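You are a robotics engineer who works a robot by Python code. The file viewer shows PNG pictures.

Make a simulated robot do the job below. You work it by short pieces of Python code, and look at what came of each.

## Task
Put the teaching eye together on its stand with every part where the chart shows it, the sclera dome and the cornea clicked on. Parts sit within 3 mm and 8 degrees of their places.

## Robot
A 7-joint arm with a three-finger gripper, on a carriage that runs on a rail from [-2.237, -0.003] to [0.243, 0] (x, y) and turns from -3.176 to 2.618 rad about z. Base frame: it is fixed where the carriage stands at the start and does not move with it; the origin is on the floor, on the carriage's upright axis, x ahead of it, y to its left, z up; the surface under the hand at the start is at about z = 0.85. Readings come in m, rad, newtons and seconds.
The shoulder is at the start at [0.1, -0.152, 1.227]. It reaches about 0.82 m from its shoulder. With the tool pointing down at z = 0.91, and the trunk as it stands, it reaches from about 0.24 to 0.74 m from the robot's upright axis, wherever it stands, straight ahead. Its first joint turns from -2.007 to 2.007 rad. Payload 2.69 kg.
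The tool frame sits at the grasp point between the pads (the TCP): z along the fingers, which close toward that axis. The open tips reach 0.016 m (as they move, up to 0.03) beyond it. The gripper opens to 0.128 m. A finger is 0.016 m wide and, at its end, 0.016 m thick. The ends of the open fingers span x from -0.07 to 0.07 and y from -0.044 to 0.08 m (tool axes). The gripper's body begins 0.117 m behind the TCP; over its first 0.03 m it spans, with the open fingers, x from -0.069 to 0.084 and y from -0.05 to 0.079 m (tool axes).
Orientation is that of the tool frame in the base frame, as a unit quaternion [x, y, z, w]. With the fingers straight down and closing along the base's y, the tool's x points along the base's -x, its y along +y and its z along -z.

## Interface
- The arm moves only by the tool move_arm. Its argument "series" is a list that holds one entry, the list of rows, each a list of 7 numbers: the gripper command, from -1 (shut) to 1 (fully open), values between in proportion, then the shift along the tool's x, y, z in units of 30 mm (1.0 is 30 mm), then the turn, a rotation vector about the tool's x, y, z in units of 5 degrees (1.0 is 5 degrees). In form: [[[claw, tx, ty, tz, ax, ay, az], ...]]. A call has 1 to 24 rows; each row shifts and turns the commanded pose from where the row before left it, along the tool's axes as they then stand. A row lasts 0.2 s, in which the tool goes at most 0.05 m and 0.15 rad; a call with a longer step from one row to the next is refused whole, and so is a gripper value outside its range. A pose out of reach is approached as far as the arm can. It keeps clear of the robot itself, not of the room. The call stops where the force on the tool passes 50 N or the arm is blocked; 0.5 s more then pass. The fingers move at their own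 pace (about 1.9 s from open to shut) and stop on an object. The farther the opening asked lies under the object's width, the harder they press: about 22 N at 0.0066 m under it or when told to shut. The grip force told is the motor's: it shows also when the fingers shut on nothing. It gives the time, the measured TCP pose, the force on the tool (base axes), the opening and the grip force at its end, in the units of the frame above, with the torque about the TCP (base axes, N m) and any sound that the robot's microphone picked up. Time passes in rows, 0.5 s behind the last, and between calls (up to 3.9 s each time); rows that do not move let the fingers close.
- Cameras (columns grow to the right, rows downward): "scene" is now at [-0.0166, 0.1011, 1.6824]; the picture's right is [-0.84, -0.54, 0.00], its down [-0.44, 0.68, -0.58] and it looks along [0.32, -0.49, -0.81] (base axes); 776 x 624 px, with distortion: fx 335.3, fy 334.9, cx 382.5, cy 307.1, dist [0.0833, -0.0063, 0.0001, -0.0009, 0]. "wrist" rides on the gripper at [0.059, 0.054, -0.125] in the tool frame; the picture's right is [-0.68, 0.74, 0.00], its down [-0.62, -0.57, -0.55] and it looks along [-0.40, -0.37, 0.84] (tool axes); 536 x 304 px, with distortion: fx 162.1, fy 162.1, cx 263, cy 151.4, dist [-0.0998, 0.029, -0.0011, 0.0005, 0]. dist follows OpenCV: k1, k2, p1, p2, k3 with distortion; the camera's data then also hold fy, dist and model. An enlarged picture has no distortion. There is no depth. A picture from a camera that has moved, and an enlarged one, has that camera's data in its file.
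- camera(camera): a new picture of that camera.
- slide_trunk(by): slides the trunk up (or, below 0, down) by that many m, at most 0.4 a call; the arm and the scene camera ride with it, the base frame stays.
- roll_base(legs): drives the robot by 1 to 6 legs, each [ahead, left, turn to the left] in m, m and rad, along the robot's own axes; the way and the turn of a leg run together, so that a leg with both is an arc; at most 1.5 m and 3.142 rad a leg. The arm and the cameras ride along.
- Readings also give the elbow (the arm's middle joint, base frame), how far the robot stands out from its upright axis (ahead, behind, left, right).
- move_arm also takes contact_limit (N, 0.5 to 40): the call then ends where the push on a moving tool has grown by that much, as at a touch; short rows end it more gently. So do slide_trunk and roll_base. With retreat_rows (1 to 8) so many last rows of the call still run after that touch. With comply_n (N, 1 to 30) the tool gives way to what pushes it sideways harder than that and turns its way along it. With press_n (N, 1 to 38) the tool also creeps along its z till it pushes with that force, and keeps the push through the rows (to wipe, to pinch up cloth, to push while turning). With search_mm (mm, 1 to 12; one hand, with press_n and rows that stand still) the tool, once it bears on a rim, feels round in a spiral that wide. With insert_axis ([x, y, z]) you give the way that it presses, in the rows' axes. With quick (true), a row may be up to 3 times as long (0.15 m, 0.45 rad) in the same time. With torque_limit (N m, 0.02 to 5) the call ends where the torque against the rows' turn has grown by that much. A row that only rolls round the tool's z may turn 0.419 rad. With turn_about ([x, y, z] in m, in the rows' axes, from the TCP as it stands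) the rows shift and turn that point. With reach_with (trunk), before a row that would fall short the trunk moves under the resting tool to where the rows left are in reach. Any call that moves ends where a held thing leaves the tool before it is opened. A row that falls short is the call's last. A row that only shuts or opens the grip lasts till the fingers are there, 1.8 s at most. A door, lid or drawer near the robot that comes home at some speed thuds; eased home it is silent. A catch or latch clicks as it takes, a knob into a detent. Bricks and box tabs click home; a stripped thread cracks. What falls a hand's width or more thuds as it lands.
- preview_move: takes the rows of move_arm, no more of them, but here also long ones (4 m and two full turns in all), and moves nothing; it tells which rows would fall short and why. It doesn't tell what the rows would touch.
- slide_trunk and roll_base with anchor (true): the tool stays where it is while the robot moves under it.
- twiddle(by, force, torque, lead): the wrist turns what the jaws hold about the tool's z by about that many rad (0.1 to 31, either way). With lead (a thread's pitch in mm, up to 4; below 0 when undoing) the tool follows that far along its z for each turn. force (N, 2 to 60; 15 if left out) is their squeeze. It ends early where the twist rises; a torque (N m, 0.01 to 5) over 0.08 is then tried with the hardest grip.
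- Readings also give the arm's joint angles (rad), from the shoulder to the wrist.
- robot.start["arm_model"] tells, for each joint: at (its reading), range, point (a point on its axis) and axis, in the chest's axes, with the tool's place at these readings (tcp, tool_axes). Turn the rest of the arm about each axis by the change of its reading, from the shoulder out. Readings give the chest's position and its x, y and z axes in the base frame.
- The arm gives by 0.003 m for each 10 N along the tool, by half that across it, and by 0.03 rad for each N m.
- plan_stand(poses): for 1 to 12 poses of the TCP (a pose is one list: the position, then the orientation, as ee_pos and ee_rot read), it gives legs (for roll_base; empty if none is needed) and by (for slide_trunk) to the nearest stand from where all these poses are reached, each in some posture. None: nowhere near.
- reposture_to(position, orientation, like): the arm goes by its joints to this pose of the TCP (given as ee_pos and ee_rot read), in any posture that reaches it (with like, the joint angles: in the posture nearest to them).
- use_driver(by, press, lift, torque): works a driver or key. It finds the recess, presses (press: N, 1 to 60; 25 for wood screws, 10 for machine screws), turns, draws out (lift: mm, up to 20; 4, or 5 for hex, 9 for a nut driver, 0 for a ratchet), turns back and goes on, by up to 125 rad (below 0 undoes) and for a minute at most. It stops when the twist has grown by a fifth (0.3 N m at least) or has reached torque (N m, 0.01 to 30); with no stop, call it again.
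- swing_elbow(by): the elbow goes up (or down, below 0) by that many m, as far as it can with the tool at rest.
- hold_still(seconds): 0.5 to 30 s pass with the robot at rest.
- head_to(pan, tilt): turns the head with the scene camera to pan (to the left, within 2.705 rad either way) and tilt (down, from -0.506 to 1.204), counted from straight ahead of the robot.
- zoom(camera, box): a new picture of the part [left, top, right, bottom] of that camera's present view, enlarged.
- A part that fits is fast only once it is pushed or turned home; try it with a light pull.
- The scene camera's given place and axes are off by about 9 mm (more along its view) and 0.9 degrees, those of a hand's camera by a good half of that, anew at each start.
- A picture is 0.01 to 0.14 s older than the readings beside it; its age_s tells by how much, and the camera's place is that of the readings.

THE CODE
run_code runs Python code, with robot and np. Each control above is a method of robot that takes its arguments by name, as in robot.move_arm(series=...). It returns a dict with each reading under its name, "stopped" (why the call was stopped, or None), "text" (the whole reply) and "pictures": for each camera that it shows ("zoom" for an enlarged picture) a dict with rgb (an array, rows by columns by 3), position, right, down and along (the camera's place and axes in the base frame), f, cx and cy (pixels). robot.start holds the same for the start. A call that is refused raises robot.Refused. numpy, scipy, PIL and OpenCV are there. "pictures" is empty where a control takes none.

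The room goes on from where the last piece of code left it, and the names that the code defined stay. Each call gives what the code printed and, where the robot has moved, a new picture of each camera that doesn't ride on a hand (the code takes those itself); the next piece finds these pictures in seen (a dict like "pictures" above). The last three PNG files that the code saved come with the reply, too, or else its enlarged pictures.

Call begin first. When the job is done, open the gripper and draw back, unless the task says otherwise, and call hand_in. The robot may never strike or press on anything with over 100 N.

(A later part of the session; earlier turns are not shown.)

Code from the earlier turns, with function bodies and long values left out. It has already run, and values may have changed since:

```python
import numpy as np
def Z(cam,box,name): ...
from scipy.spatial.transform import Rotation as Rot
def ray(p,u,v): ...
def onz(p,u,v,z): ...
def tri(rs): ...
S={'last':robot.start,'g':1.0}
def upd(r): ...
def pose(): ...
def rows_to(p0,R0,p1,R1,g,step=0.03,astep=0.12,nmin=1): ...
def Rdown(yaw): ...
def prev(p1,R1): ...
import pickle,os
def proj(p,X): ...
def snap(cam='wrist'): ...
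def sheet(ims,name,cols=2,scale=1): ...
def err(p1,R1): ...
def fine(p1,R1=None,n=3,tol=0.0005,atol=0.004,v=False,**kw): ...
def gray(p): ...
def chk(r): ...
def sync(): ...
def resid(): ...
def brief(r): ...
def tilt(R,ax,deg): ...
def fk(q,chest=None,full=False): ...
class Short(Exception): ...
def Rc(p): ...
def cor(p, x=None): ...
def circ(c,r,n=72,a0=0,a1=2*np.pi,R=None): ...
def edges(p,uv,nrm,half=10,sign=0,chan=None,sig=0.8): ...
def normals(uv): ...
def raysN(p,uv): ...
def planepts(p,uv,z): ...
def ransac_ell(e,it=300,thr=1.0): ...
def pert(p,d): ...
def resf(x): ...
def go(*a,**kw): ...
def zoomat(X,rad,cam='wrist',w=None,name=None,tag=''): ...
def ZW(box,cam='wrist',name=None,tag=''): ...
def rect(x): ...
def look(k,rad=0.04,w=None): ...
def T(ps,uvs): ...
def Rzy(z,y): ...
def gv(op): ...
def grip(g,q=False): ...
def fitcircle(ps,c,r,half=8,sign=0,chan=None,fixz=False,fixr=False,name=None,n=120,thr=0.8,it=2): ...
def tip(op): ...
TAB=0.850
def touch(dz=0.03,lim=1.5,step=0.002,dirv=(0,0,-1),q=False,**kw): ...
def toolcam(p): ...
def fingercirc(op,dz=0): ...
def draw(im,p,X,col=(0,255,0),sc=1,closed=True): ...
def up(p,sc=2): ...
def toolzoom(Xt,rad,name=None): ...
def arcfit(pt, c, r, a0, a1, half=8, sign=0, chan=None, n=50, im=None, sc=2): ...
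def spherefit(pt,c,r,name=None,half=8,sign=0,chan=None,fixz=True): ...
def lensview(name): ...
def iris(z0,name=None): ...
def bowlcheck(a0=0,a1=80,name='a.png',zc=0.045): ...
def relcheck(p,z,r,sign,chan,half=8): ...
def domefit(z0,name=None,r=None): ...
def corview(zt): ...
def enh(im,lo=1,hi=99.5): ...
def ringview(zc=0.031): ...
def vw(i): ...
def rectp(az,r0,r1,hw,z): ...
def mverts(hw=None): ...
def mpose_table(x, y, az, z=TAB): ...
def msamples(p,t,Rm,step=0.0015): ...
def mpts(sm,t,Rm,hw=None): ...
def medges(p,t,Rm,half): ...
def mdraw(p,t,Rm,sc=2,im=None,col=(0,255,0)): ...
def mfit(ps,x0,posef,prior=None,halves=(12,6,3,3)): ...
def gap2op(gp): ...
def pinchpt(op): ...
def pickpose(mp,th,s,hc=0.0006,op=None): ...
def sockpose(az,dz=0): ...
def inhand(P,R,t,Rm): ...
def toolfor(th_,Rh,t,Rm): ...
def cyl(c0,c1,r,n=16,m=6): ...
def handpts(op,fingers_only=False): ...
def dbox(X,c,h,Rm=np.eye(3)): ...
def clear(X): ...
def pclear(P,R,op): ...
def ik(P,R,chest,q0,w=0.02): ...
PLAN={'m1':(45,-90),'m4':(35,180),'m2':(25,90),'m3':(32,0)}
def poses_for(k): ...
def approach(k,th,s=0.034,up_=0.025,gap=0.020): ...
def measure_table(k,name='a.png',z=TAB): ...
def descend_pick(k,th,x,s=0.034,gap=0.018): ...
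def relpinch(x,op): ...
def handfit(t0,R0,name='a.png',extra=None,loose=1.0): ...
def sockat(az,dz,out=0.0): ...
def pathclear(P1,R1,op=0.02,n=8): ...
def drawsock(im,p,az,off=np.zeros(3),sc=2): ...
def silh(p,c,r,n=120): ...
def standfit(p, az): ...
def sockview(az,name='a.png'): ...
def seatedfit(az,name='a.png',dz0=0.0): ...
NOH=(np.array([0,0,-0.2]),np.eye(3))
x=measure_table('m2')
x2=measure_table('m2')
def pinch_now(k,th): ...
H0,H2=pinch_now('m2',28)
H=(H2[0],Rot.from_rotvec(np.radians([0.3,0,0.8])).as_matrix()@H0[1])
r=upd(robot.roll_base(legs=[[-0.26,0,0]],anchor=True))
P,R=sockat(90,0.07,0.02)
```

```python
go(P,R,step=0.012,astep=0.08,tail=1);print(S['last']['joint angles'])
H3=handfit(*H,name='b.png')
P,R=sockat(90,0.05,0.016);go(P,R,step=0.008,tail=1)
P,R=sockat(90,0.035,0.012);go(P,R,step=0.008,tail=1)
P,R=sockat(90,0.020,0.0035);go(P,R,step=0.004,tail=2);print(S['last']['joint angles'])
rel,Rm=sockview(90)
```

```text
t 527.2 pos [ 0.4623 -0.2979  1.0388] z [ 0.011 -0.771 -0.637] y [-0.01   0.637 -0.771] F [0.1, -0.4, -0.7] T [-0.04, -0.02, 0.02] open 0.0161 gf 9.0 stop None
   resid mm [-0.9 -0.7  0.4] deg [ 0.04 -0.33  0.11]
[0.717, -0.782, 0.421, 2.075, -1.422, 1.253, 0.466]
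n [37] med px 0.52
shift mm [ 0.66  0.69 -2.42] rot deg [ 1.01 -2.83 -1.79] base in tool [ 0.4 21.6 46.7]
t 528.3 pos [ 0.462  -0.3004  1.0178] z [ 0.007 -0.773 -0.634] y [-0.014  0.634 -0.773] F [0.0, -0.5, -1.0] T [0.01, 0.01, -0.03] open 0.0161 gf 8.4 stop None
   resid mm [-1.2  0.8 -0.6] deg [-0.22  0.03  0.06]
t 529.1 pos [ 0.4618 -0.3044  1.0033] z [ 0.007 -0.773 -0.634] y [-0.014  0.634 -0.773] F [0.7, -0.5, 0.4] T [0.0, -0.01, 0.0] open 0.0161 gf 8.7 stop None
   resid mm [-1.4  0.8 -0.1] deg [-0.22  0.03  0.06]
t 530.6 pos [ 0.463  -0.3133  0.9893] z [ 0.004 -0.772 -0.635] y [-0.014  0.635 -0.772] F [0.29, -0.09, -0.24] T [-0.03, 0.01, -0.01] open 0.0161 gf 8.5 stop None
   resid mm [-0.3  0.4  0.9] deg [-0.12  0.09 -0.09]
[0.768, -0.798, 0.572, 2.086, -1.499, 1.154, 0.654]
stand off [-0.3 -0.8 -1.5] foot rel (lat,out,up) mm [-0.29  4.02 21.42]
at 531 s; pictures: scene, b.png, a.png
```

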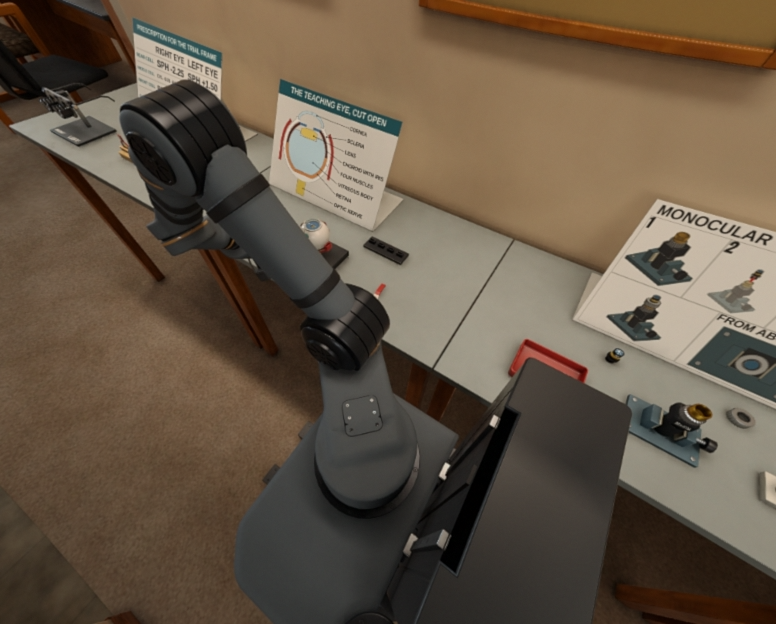

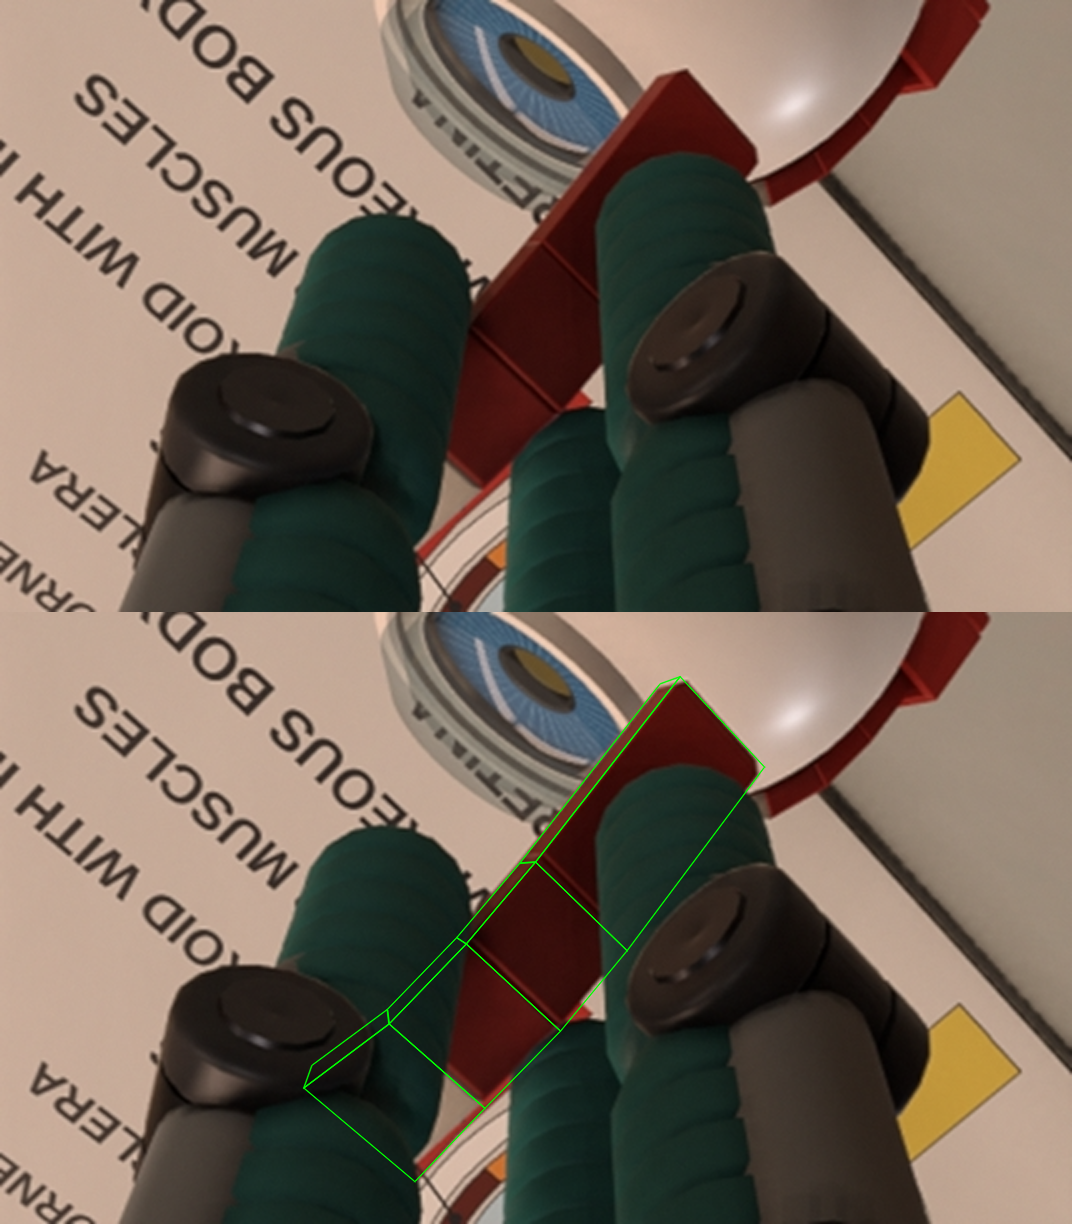

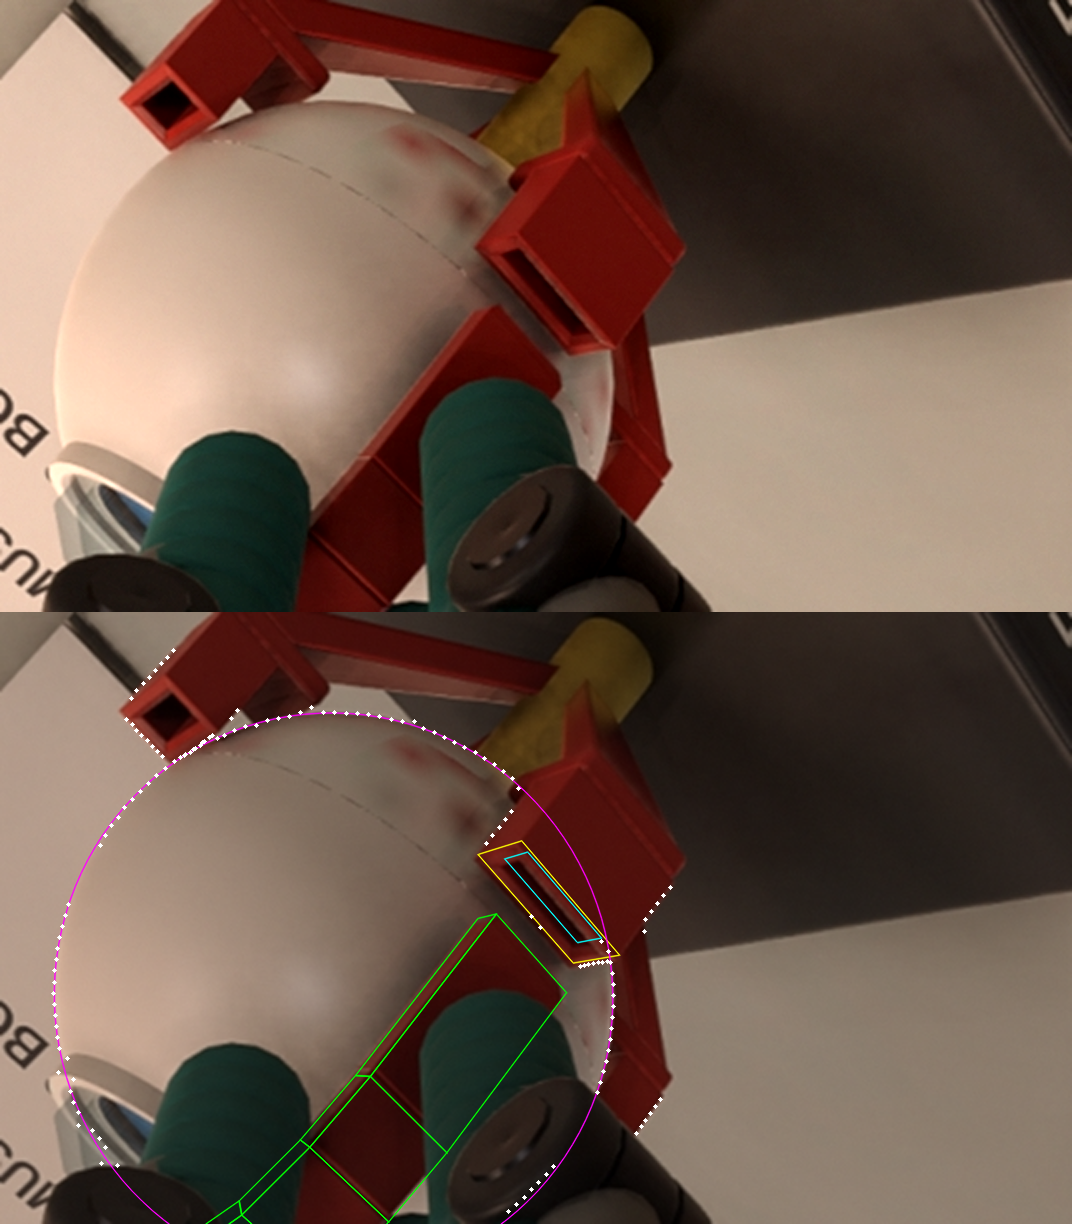

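```python
go(S['cp']-Rm@[rel[0]*0.7,rel[1]-0.0003,rel[2]-0.0165],step=0.002,tail=2)
rel,Rm=sockview(90,'b.png')
if np.abs(rel[:2]).max()<0.0012:
    go(S['cp']-Rm@[rel[0]*0.6,(rel[1]-0.0002)*0.6,0.001],q=True)
    r=touch(0.016,1.5,0.001)
    r=upd(robot.hold_still(seconds=0.5));brief(r)
    rel,Rm=sockview(90)
```

```text
t 532.3 pos [ 0.4641 -0.3179  0.9833] z [ 0.004 -0.772 -0.635] y [-0.014  0.635 -0.772] F [-0.17, -0.11, 0.4] T [0.01, 0.0, -0.02] open 0.0161 gf 8.8 stop None
   resid mm [ 0.7 -0.6 -0.4] deg [-0.09  0.06 -0.07]
stand off [-0.2 -0.5 -0.4] foot rel (lat,out,up) mm [ 0.41  0.58 15.34]
t 536.9 pos [ 0.4632 -0.3175  0.9673] z [ 0.007 -0.772 -0.635] y [-0.014  0.635 -0.772] F [-0.1, -0.3, 0.1] T [-0.01, 0.0, -0.01] open 0.0161 gf 8.7 stop stopped in row 17: the force on the tool changed by as much as was asked; the commanded pose now lies on the row's line, as far along as the tool got
   | stopped in row 17: the force on the tool changed by as much as was asked; the commanded pose now lies on the row's line, as far along as the tool got
   resid mm [-0.3  0.   0.8] deg [-0.05 -0.    0.08]
   (synced)
t 537.4 pos [ 0.4632 -0.3176  0.9673] z [ 0.007 -0.772 -0.635] y [-0.014  0.635 -0.772] F [0.11, 0.29, 0.33] T [0.01, -0.03, 0.01] open 0.0161 gf 9.1 stop None
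stand off [ 0.8 -0.2 -0.7] foot rel (lat,out,up) mm [-0.44  0.22  0.71]
at 537 s; pictures: scene, b.png, a.png
```

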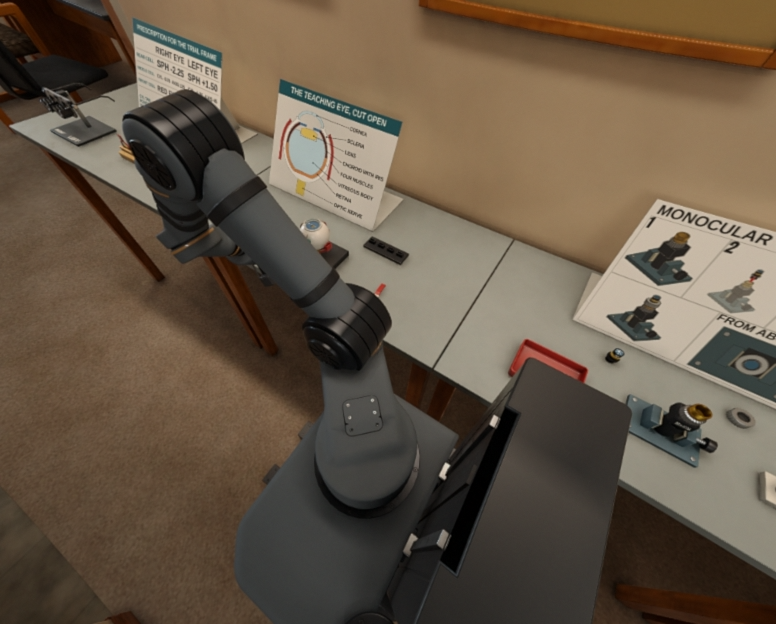

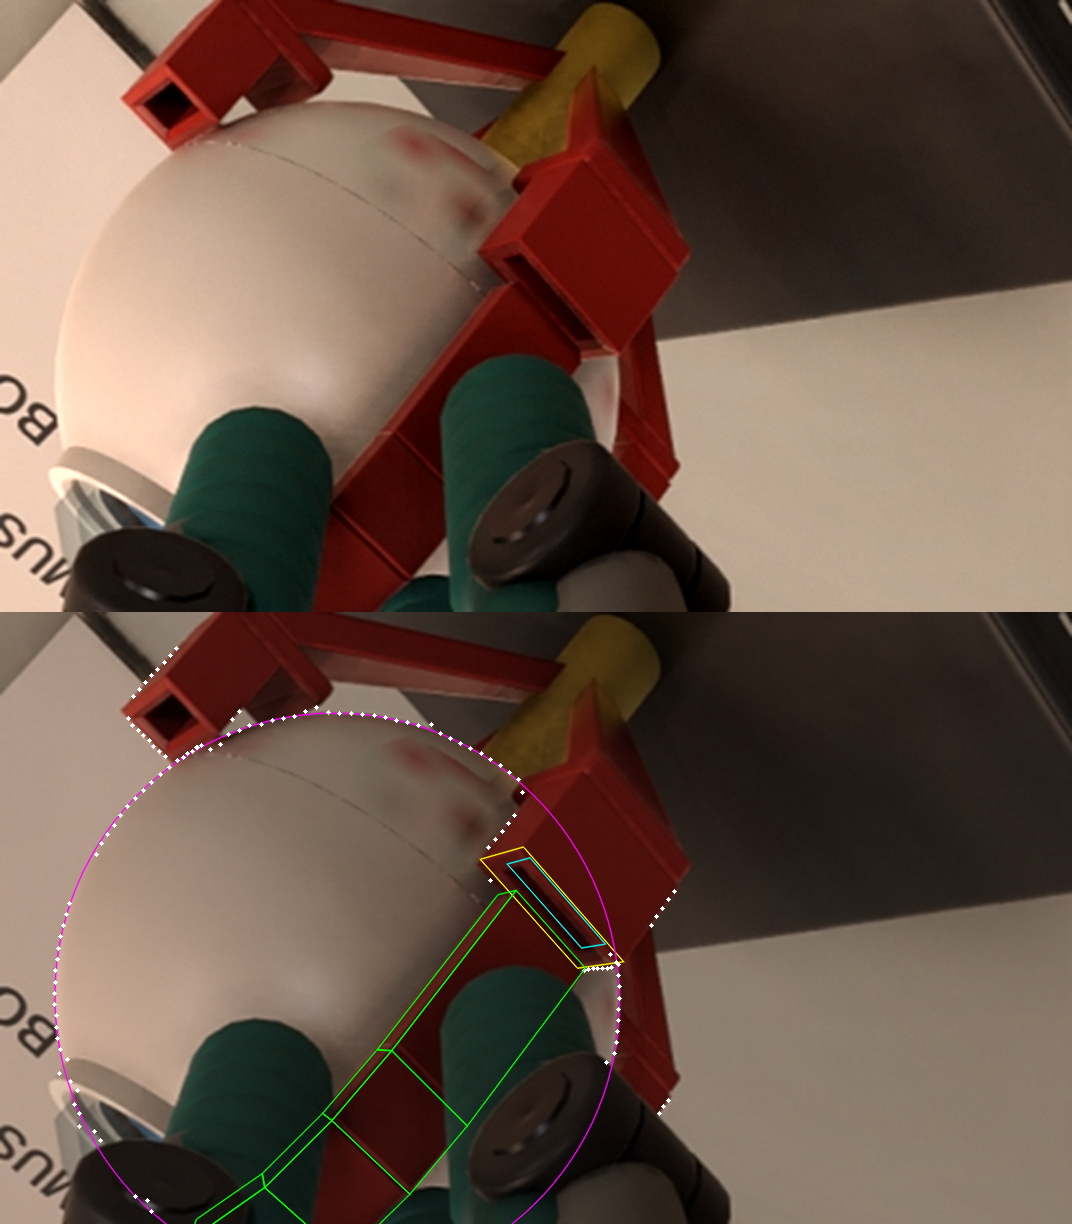

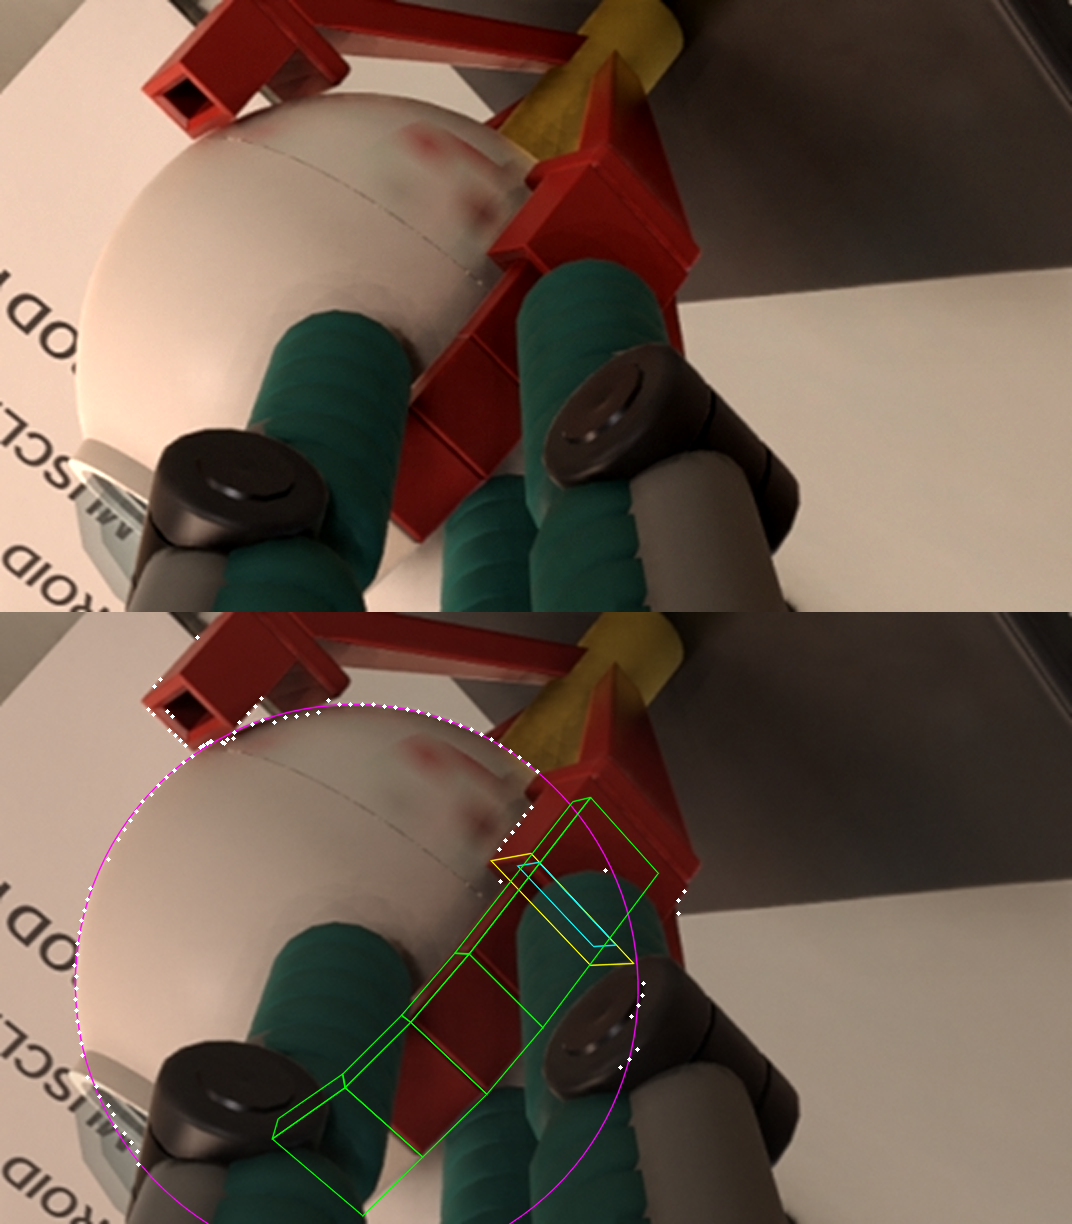

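```python
r=grip(gv(0.026)); r=upd(robot.hold_still(seconds=0.7));brief(r)
H=NOH
go(S['cp']-S['cR'].apply([0,0,0.035]),step=0.005,q=True);grip(gv(0.06),q=True)
im=seatedfit(90)
PLAN['m1']=(28,180)
(P,R),(P2,R2)=poses_for('m1')
for bx in (-0.3,-0.2,-0.1,0.0,0.1,0.22):
    for cz in (1.0,1.13):
        o=[]
        for PP,RR,seeds in ((P,R,[[0.3,0.3,0.5,1.8,-1,1.0,2.5]]),(P2,R2,[[0.3,1.3,0.5,1.8,0.5,1.0,2.5],[1.2,-0.5,0.5,1.8,0.5,1.0,-2.5]])):
            for q0 in seeds:
                q,e=ik(PP,RR,np.array([bx,0,cz]),np.array(q0));o.append(str(np.round(q,2))+(' ok' if e<0.01 else ' NO'))
        print(bx,cz,*o)
```

```text
t 538.1 pos [ 0.4632 -0.3176  0.9673] z [ 0.007 -0.772 -0.635] y [-0.014  0.635 -0.772] F [-0.24, 0.1, 0.3] T [0.05, 0.0, -0.01] open 0.0258 gf 0.2 stop None
t 538.8 pos [ 0.4632 -0.3176  0.9673] z [ 0.007 -0.772 -0.635] y [-0.014  0.635 -0.772] F [-0.04, -0.01, -0.03] T [-0.01, 0.02, 0.0] open 0.0258 gf 0.2 stop None
n [58] med px 0.77
az 90 foot off mm (lat,out,up) [-0.11  0.22  0.37] tilt deg [8.7 1.6 2.3] stand off [-0.5 -1.7 -1.4]
-0.3 1.0 [ 0.27  0.27  0.5   1.67 -0.8   0.86  2.64] ok [0.28 0.62 0.67 1.28 0.72 0.96 2.99] NO [ 1.16 -0.57  0.66  1.3   0.71  0.68 -2.95] ok
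-0.3 1.13 [-0.07  0.73  0.84  1.65 -1.01  0.51  2.99] ok [0.07 0.88 0.95 1.3  1.01 0.85 2.62] ok [ 1.65 -1.16  1.08  1.    0.88  0.51 -2.99] ok
-0.2 1.0 [ 0.3   0.4   0.26  2.09 -0.84  0.61  2.71] ok [0.14 0.99 0.53 1.53 0.74 1.11 2.68] ok [ 1.75 -1.17  0.61  1.39  0.77  0.64 -2.99] ok
-0.2 1.13 [-0.42  1.34  0.79  1.78 -1.12  0.32  2.99] ok [0.01 1.15 0.82 1.58 1.03 0.97 2.31] ok [ 1.94 -1.41  0.96  1.18  0.83  0.53 -2.99] NO
-0.1 1.0 [ 0.43  0.48  0.03  2.41 -0.84  0.42  2.65] ok [0.19 1.18 0.41 1.74 0.68 1.27 2.41] ok [ 1.94 -1.29  0.44  1.59  0.7   0.68 -2.99] NO
-0.1 1.13 [-0.66  1.8   0.75  1.86 -1.23  0.17  2.98] ok [0.05 1.35 0.73 1.79 0.94 1.09 2.07] ok [ 1.94 -1.35  0.69  1.56  0.79  0.49 -2.99] NO
0.0 1.0 [ 0.4   0.98 -0.1   2.56 -0.2   0.23  1.7 ] ok [0.32 1.33 0.33 1.87 0.52 1.47 2.16] ok [ 1.94 -1.19  0.18  1.89  0.62  0.71 -2.99] NO
0.0 1.13 [-0.01  1.49  0.54  2.48  0.05 -0.42  1.69] ok [0.18 1.48 0.68 1.92 0.76 1.22 1.88] ok [ 1.94 -1.28  0.44  1.9   0.73  0.47 -2.99] NO
0.1 1.0 [ 0.46  1.46 -0.1   2.56  0.64  0.38  0.33] ok [0.5  1.43 0.31 1.9  0.31 1.69 1.92] ok [ 1.94 -1.07 -0.08  2.13  0.52  0.75 -2.99] NO
0.1 1.13 [-0.07  1.95  0.57  2.38 -0.57 -0.38  1.92] ok [0.37 1.56 0.66 1.97 0.54 1.35 1.73] ok [ 1.94 -1.17  0.17  2.21  0.65  0.46 -2.99] NO
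0.22 1.0 [-0.12  2.35  0.34  1.96  0.47  0.68  0.12] ok [0.81 1.41 0.34 1.85 0.04 1.92 1.65] ok [ 1.94 -0.91 -0.3   2.29  0.35  0.87 -2.99] NO
0.22 1.13 [ 0.44  1.95  0.55  2.43 -1.11 -0.48  2.01] ok [0.69 1.53 0.68 1.92 0.26 1.5  1.58] ok [ 1.94 -1.03 -0.16  2.54  0.53  0.45 -2.99] NO
at 542 s; pictures: scene, a.png
```

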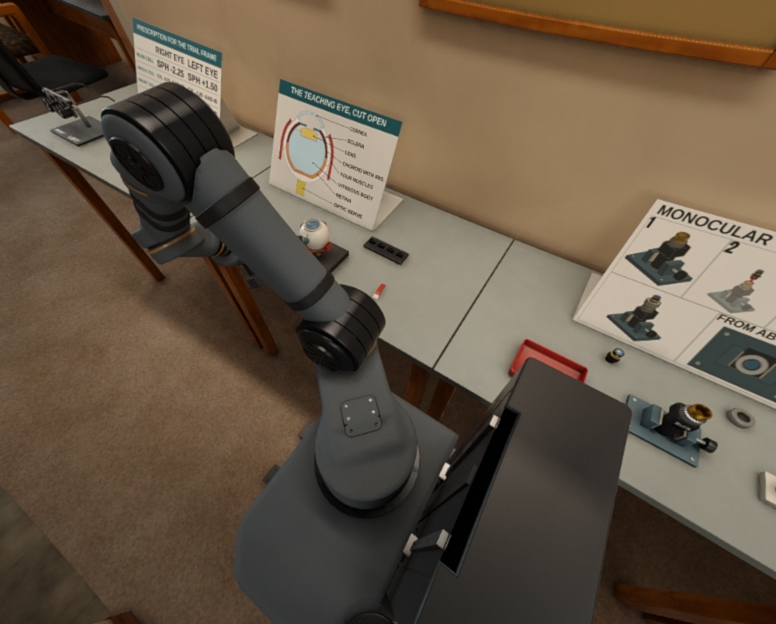

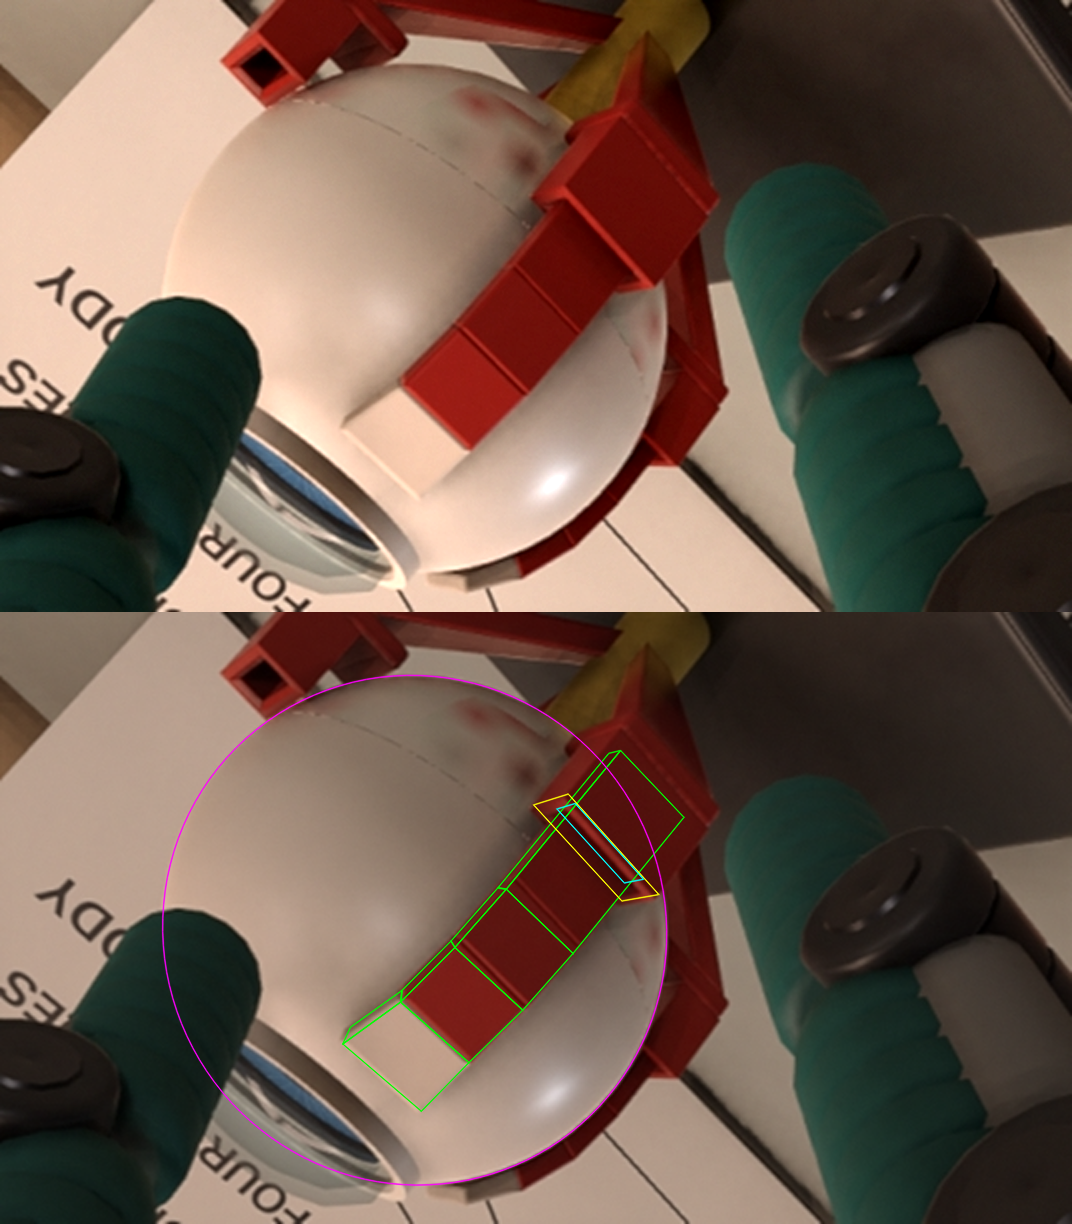

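```python
grip(gv(gap2op(0.020)),q=True)
for P,R in [([0.44,-0.30,1.06],tilt(Rdown(90),[1,0,0],-25)),([0.32,-0.36,1.05],Rdown(60)),([0.26,-0.37,1.02],Rdown(-20))]:
    assert pathclear(P,R,0.026)>0.018
    go(P,R,step=0.02,q=True)
r=upd(robot.roll_base(legs=[[-0.20,0,0]],anchor=True)); brief(r); print(r['joint angles'],r['chest position'],r['robot x, y, heading'])
r=upd(robot.slide_trunk(by=-0.10,anchor=True)); brief(r);print(r['joint angles'],r['chest position']); sync()
P,R=approach('m1',26);prev(P,R);print(ik(P-[0,0,0.025],R,np.array(r['chest position']),np.array([0.3,0.3,0.5,1.8,-1,1.0,2.5])))
```

```text
{'chart': 278, 'table': 98, 'rackb': 220, 'racks': 227, 'base': 91, 'eye': 33, 'sock': 41, 'wall': 471}
{'chart': 254, 'table': 170, 'rackb': 197, 'racks': 193, 'base': 159, 'eye': 65, 'sock': 98, 'wall': 382}
{'chart': 253, 'table': 140, 'rackb': 170, 'racks': 169, 'base': 167, 'eye': 107, 'sock': 117, 'wall': 373}
t 554.9 pos [ 0.2585 -0.3711  1.0208] z [ 0.004  0.005 -1.   ] y [ 0.941 -0.339  0.002] F [-0.5, 0.6, 0.4] T [0.02, -0.01, -0.01] open 0.0255 gf 0.0 stop None
[0.806, -0.133, 0.581, 1.377, -0.393, 1.4, 0.846] [-0.2383, 0.0003, 1.134] [-0.2362, 0.0005, 0.003]
t 556.9 pos [ 0.2592 -0.3708  1.0207] z [ 0.006  0.002 -1.   ] y [ 0.941 -0.339  0.005] F [0.4, -0.2, -0.2] T [0.01, -0.01, -0.02] open 0.0255 gf 0.0 stop None
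[0.794, -0.119, 0.564, 0.984, -0.625, 1.939, 0.613] [-0.2365, -0.0003, 1.0356]
every row is in reach
(array([ 0.2841,  0.3764,  0.427 ,  1.9619, -0.8267,  0.6007,  2.7511]), np.float64(0.00022842626884406482))
at 557 s; pictures: scene
```

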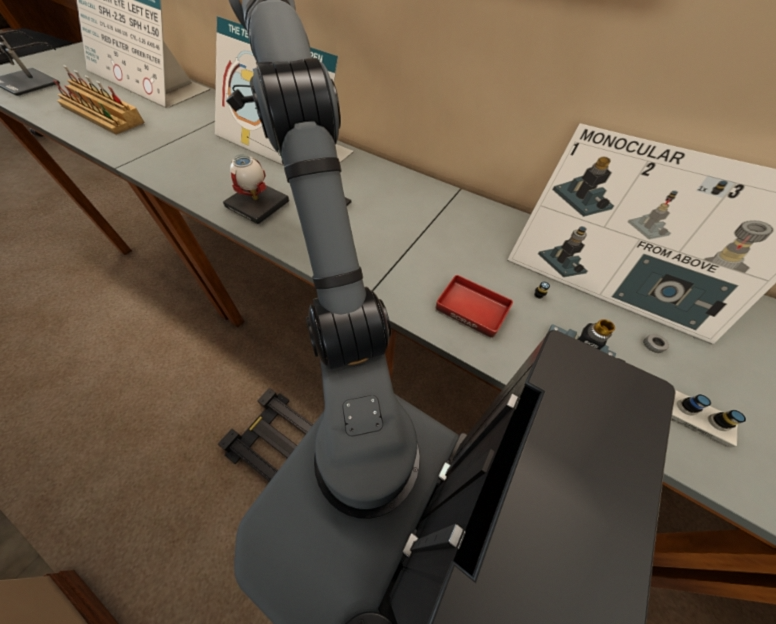

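```python
go(P+[0,0,0.07],R,q=True,step=0.02)
go(P,R,step=0.012,tail=2);print(S['last']['joint angles'])
prev(P-[0,0,0.026],R)
x=measure_table('m1')
```

```text
t 561.6 pos [ 0.2552 -0.3718  0.9089] z [ 0.055 -0.436 -0.898] y [ 0.114 -0.891  0.439] F [-0.14, -0.23, -0.3] T [-0.03, -0.01, 0.03] open 0.0255 gf 0.0 stop None
   resid mm [ 0.1  0.3 -0.7] deg [-0.07  0.03 -0.08]
[0.405, 0.206, 0.367, 1.946, -0.794, 0.702, 2.697]
every row is in reach
n [40] med px 0.2
m1 dx mm [-0.21  0.66] daz 0.01
at 562 s; pictures: scene, a.png
```

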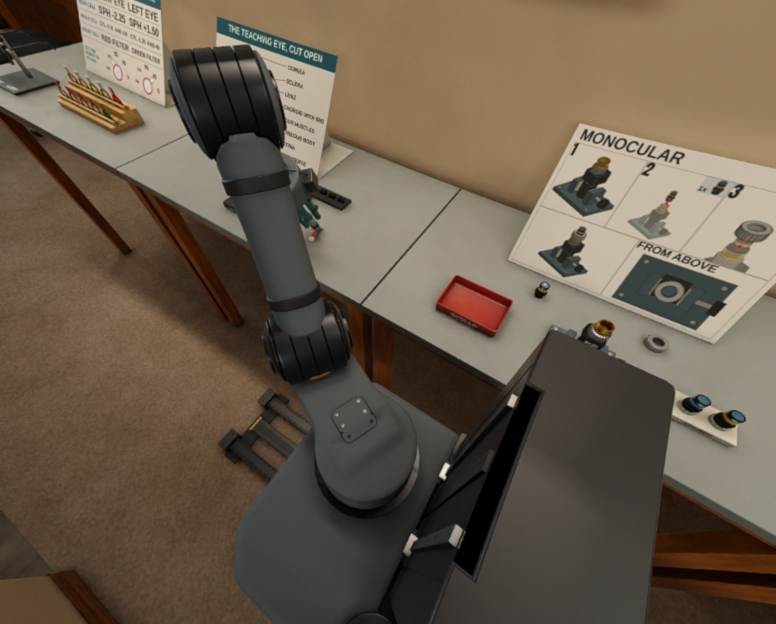

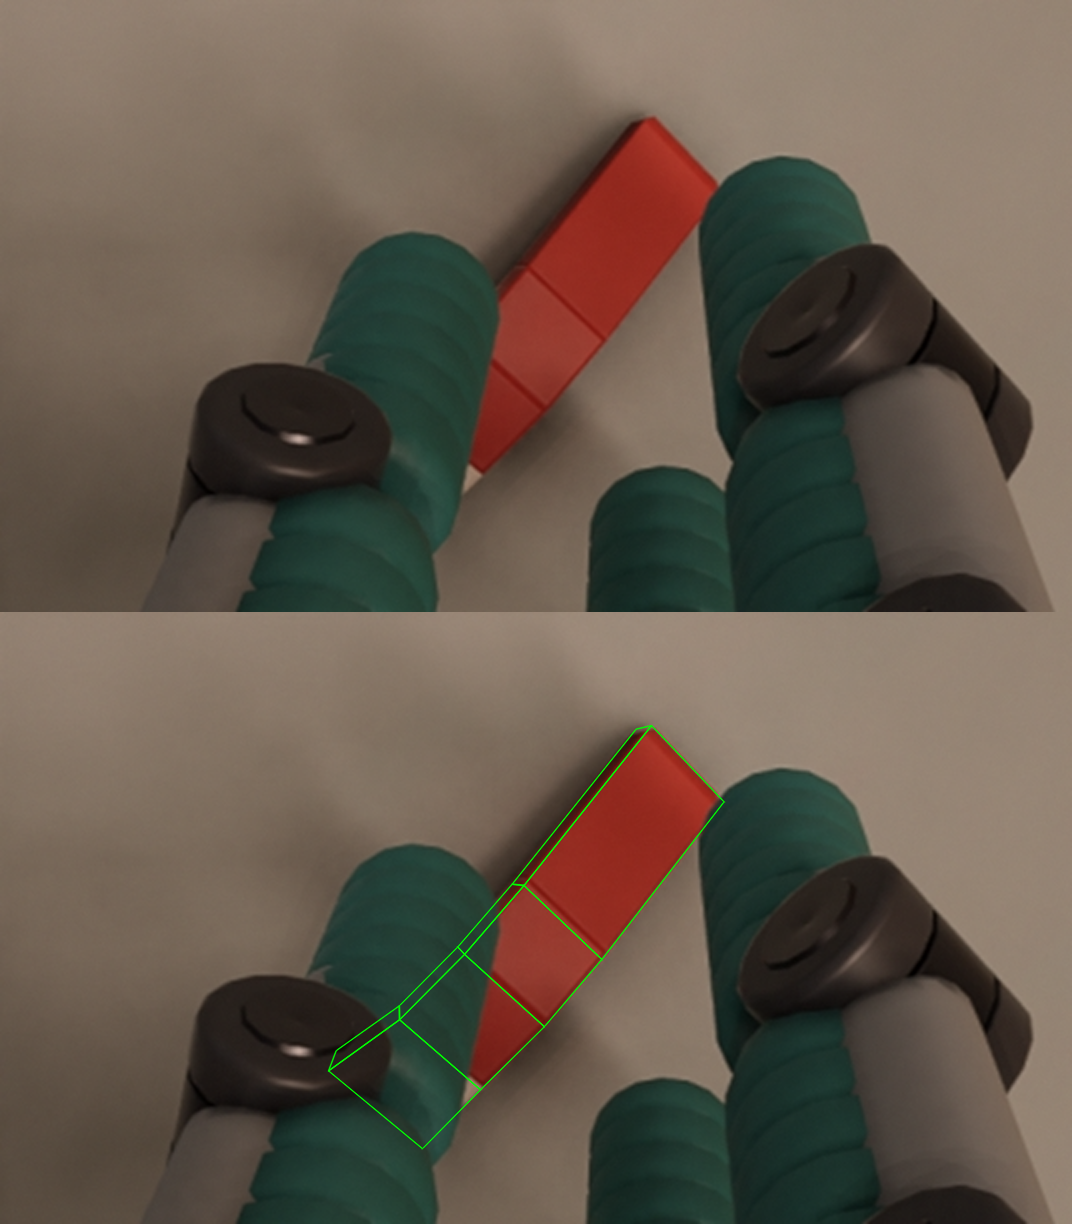

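```python
r=descend_pick('m1',26,x,s=0.035,gap=0.0195)
x2=measure_table('m1','b.png');relpinch(x2,S['last']['opening'])
P,R=pose();d=P+R.apply(pinchpt(S['last']['opening']))-np.r_[x2[:2],TAB]
assert abs(d@np.array([-np.sin(x2[2]),np.cos(x2[2]),0]))<0.0018 and d[2]<0.0055
H0,H2=pinch_now('m1',26);os.remove('c.png')
```

```text
t 565.4 pos [ 0.2553 -0.3704  0.8843] z [ 0.055 -0.436 -0.898] y [ 0.114 -0.891  0.439] F [-0.1, -0.2, 0.5] T [-0.01, 0.01, -0.02] open 0.0255 gf 0.1 stop stopped in row 12: the force on the tool changed by as much as was asked; the commanded pose now lies on the row's line, as far along as the tool got
   | stopped in row 12: the force on the tool changed by as much as was asked; the commanded pose now lies on the row's line, as far along as the tool got
   resid mm [ 0.6 -0.4  2.8] deg [-0.05  0.02 -0.07]
   (synced)
expected z 0.8845164774411296
n [51] med px 0.21
m1 dx mm [ 0.75 -0.45] daz -0.1
pinch s,lat,h mm [36.1  0.4  3.2]
n [50] med px 0.31
m1 dx mm [ 0.75 -0.43] daz -0.12
H0 [ 0.4 21.9 46.7]
t 566.5 pos [ 0.2553 -0.3703  0.8842] z [ 0.055 -0.436 -0.898] y [ 0.114 -0.891  0.439] F [-0.24, 0.05, -0.02] T [-0.05, 0.04, 0.0] open 0.0166 gf 8.8 stop None
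t 567.1 pos [ 0.2553 -0.3703  0.8842] z [ 0.055 -0.436 -0.898] y [ 0.114 -0.891  0.439] F [0.15, 0.13, 0.02] T [0.04, 0.0, -0.04] open 0.0166 gf 9.0 stop None
n [43] med px 0.27
shift mm [0.37 0.31 0.2 ] rot deg [ 1.57 -1.17  0.23] base in tool [ 0.2 21.7 47.7]
t 568.1 pos [ 0.2536 -0.3706  0.8946] z [ 0.055 -0.436 -0.898] y [ 0.114 -0.891  0.439] F [-0.4, -0.2, 0.1] T [-0.01, 0.01, -0.01] open 0.0166 gf 8.6 stop None
   resid mm [-1.1 -0.6  0.3] deg [-0.05  0.02 -0.07]
n [44] med px 0.28
shift mm [ 0.38  0.53 -0.79] rot deg [ 1.01 -0.53  0.13] base in tool [ 0.4 21.9 47.5]
at 568 s; pictures: scene, b.png, a.png
```

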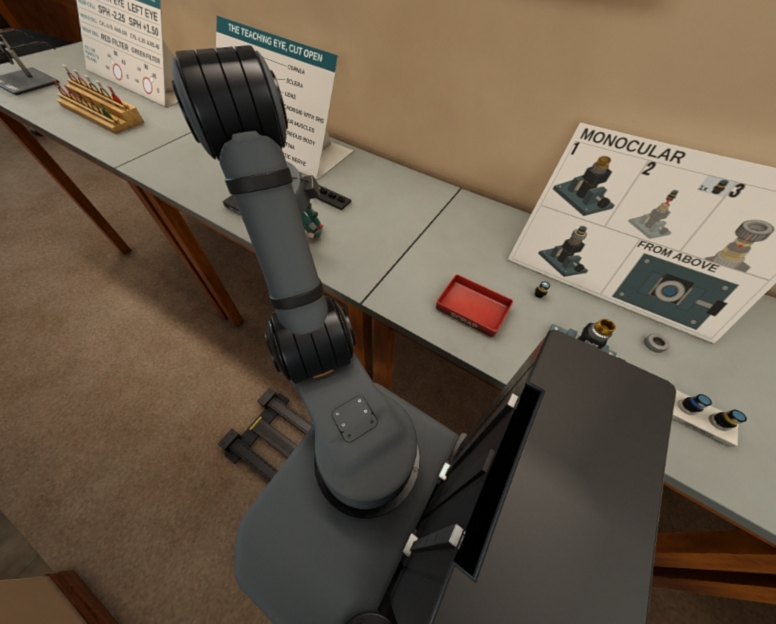

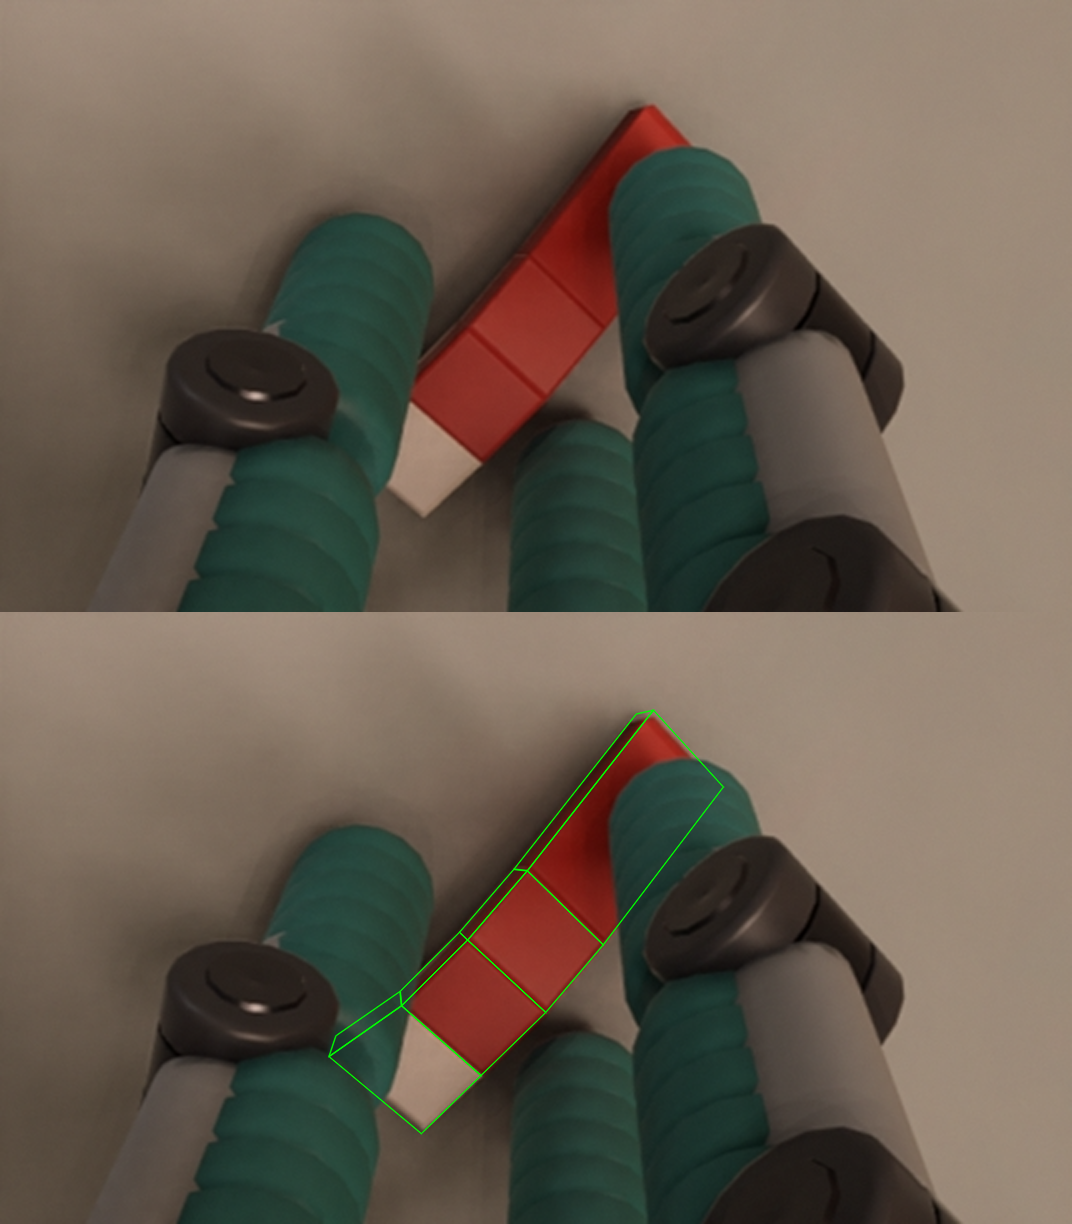

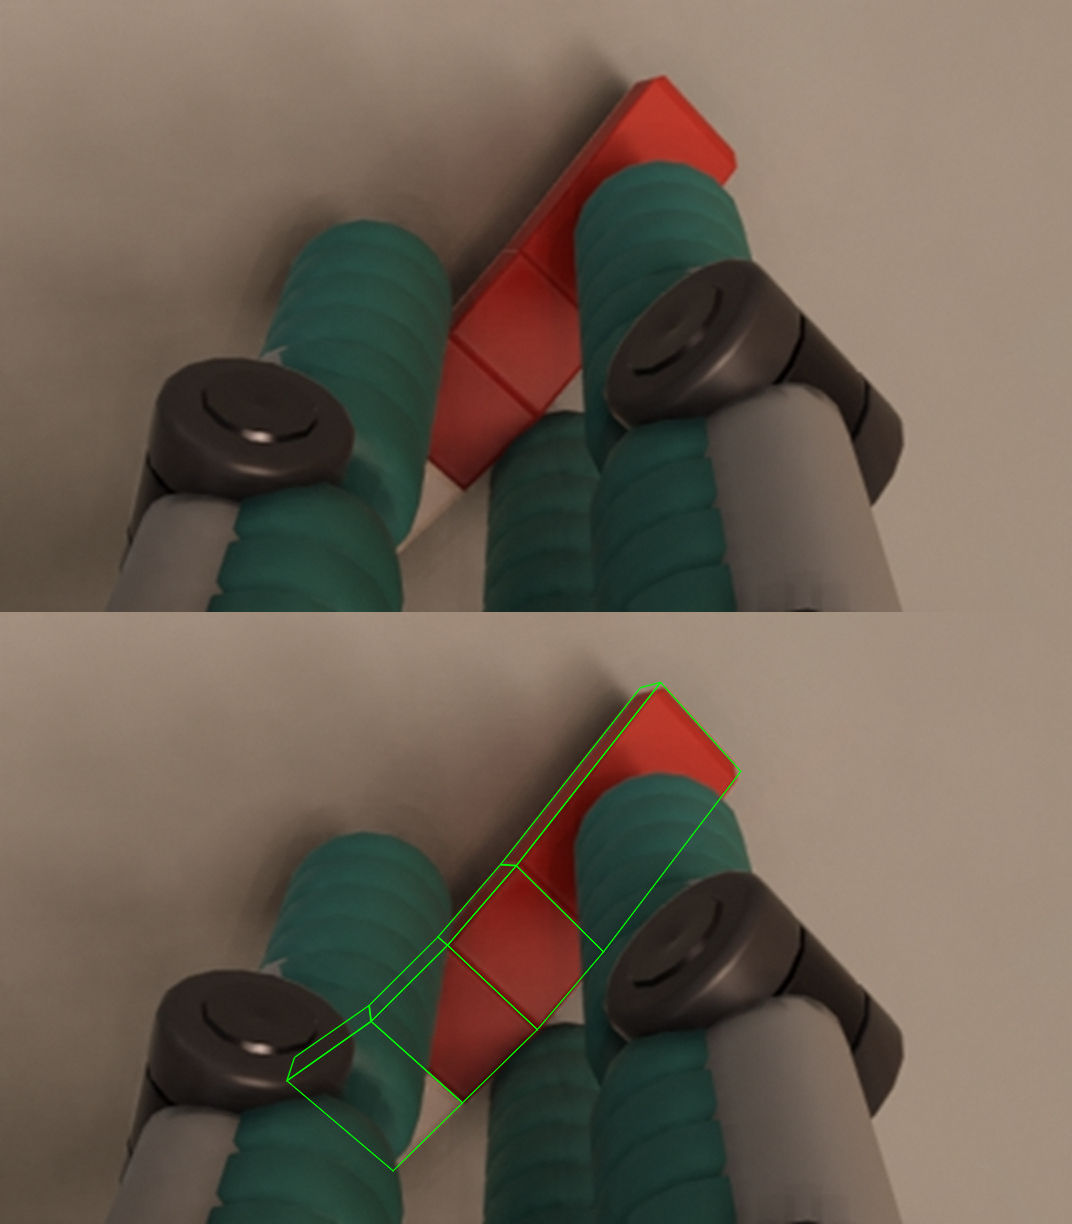

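```python
H=(H2[0],Rot.from_rotvec(np.radians([0.4,0,0.1])).as_matrix()@H0[1])
go(np.r_[S['cp'][:2],0.96],step=0.012,q=True)
go([0.28,-0.40,1.02],Rdown(-75),step=0.012,astep=0.08,q=True)
r=upd(robot.slide_trunk(by=0.10,anchor=True)); brief(r)
r=upd(robot.roll_base(legs=[[0.38,0,0]],anchor=True)); brief(r); print(r['joint angles'],r['chest position'],r['robot x, y, heading']); sync()
P,R=sockat(180,0.07,0.03);pathclear(P,R);prev(P,R)
print(ik(P,R,np.array(r['chest position']),np.array(r['joint angles'])))
```

```text
t 573.9 pos [ 0.2789 -0.4005  1.0185] z [ 0.002  0.002 -1.   ] y [ 0.258 -0.966 -0.002] F [-0.5, -0.2, 0.3] T [-0.05, -0.02, 0.0] open 0.0166 gf 8.5 stop None
t 582.0 pos [ 0.2835 -0.401   1.0195] z [ 0.  0. -1.] y [ 0.254 -0.967  0.   ] F [0.2, -0.4, 0.0] T [-0.02, 0.0, 0.0] open 0.0166 gf 8.6 stop None
[1.21, 0.281, 0.061, 2.196, -0.276, 1.035, 1.117] [0.146, 0.0003, 1.1353] [0.1508, 0.001, 0.005]
{'chart': 200, 'table': 120, 'rackb': 135, 'racks': 132, 'base': 127, 'eye': 45, 'sock': 61, 'wall': 266}
every row is in reach
(array([1.3209, 0.6481, 0.2827, 2.3831, 0.5316, 1.3603, 1.6635]), np.float64(0.00012731169444697637))
at 582 s; pictures: scene
```

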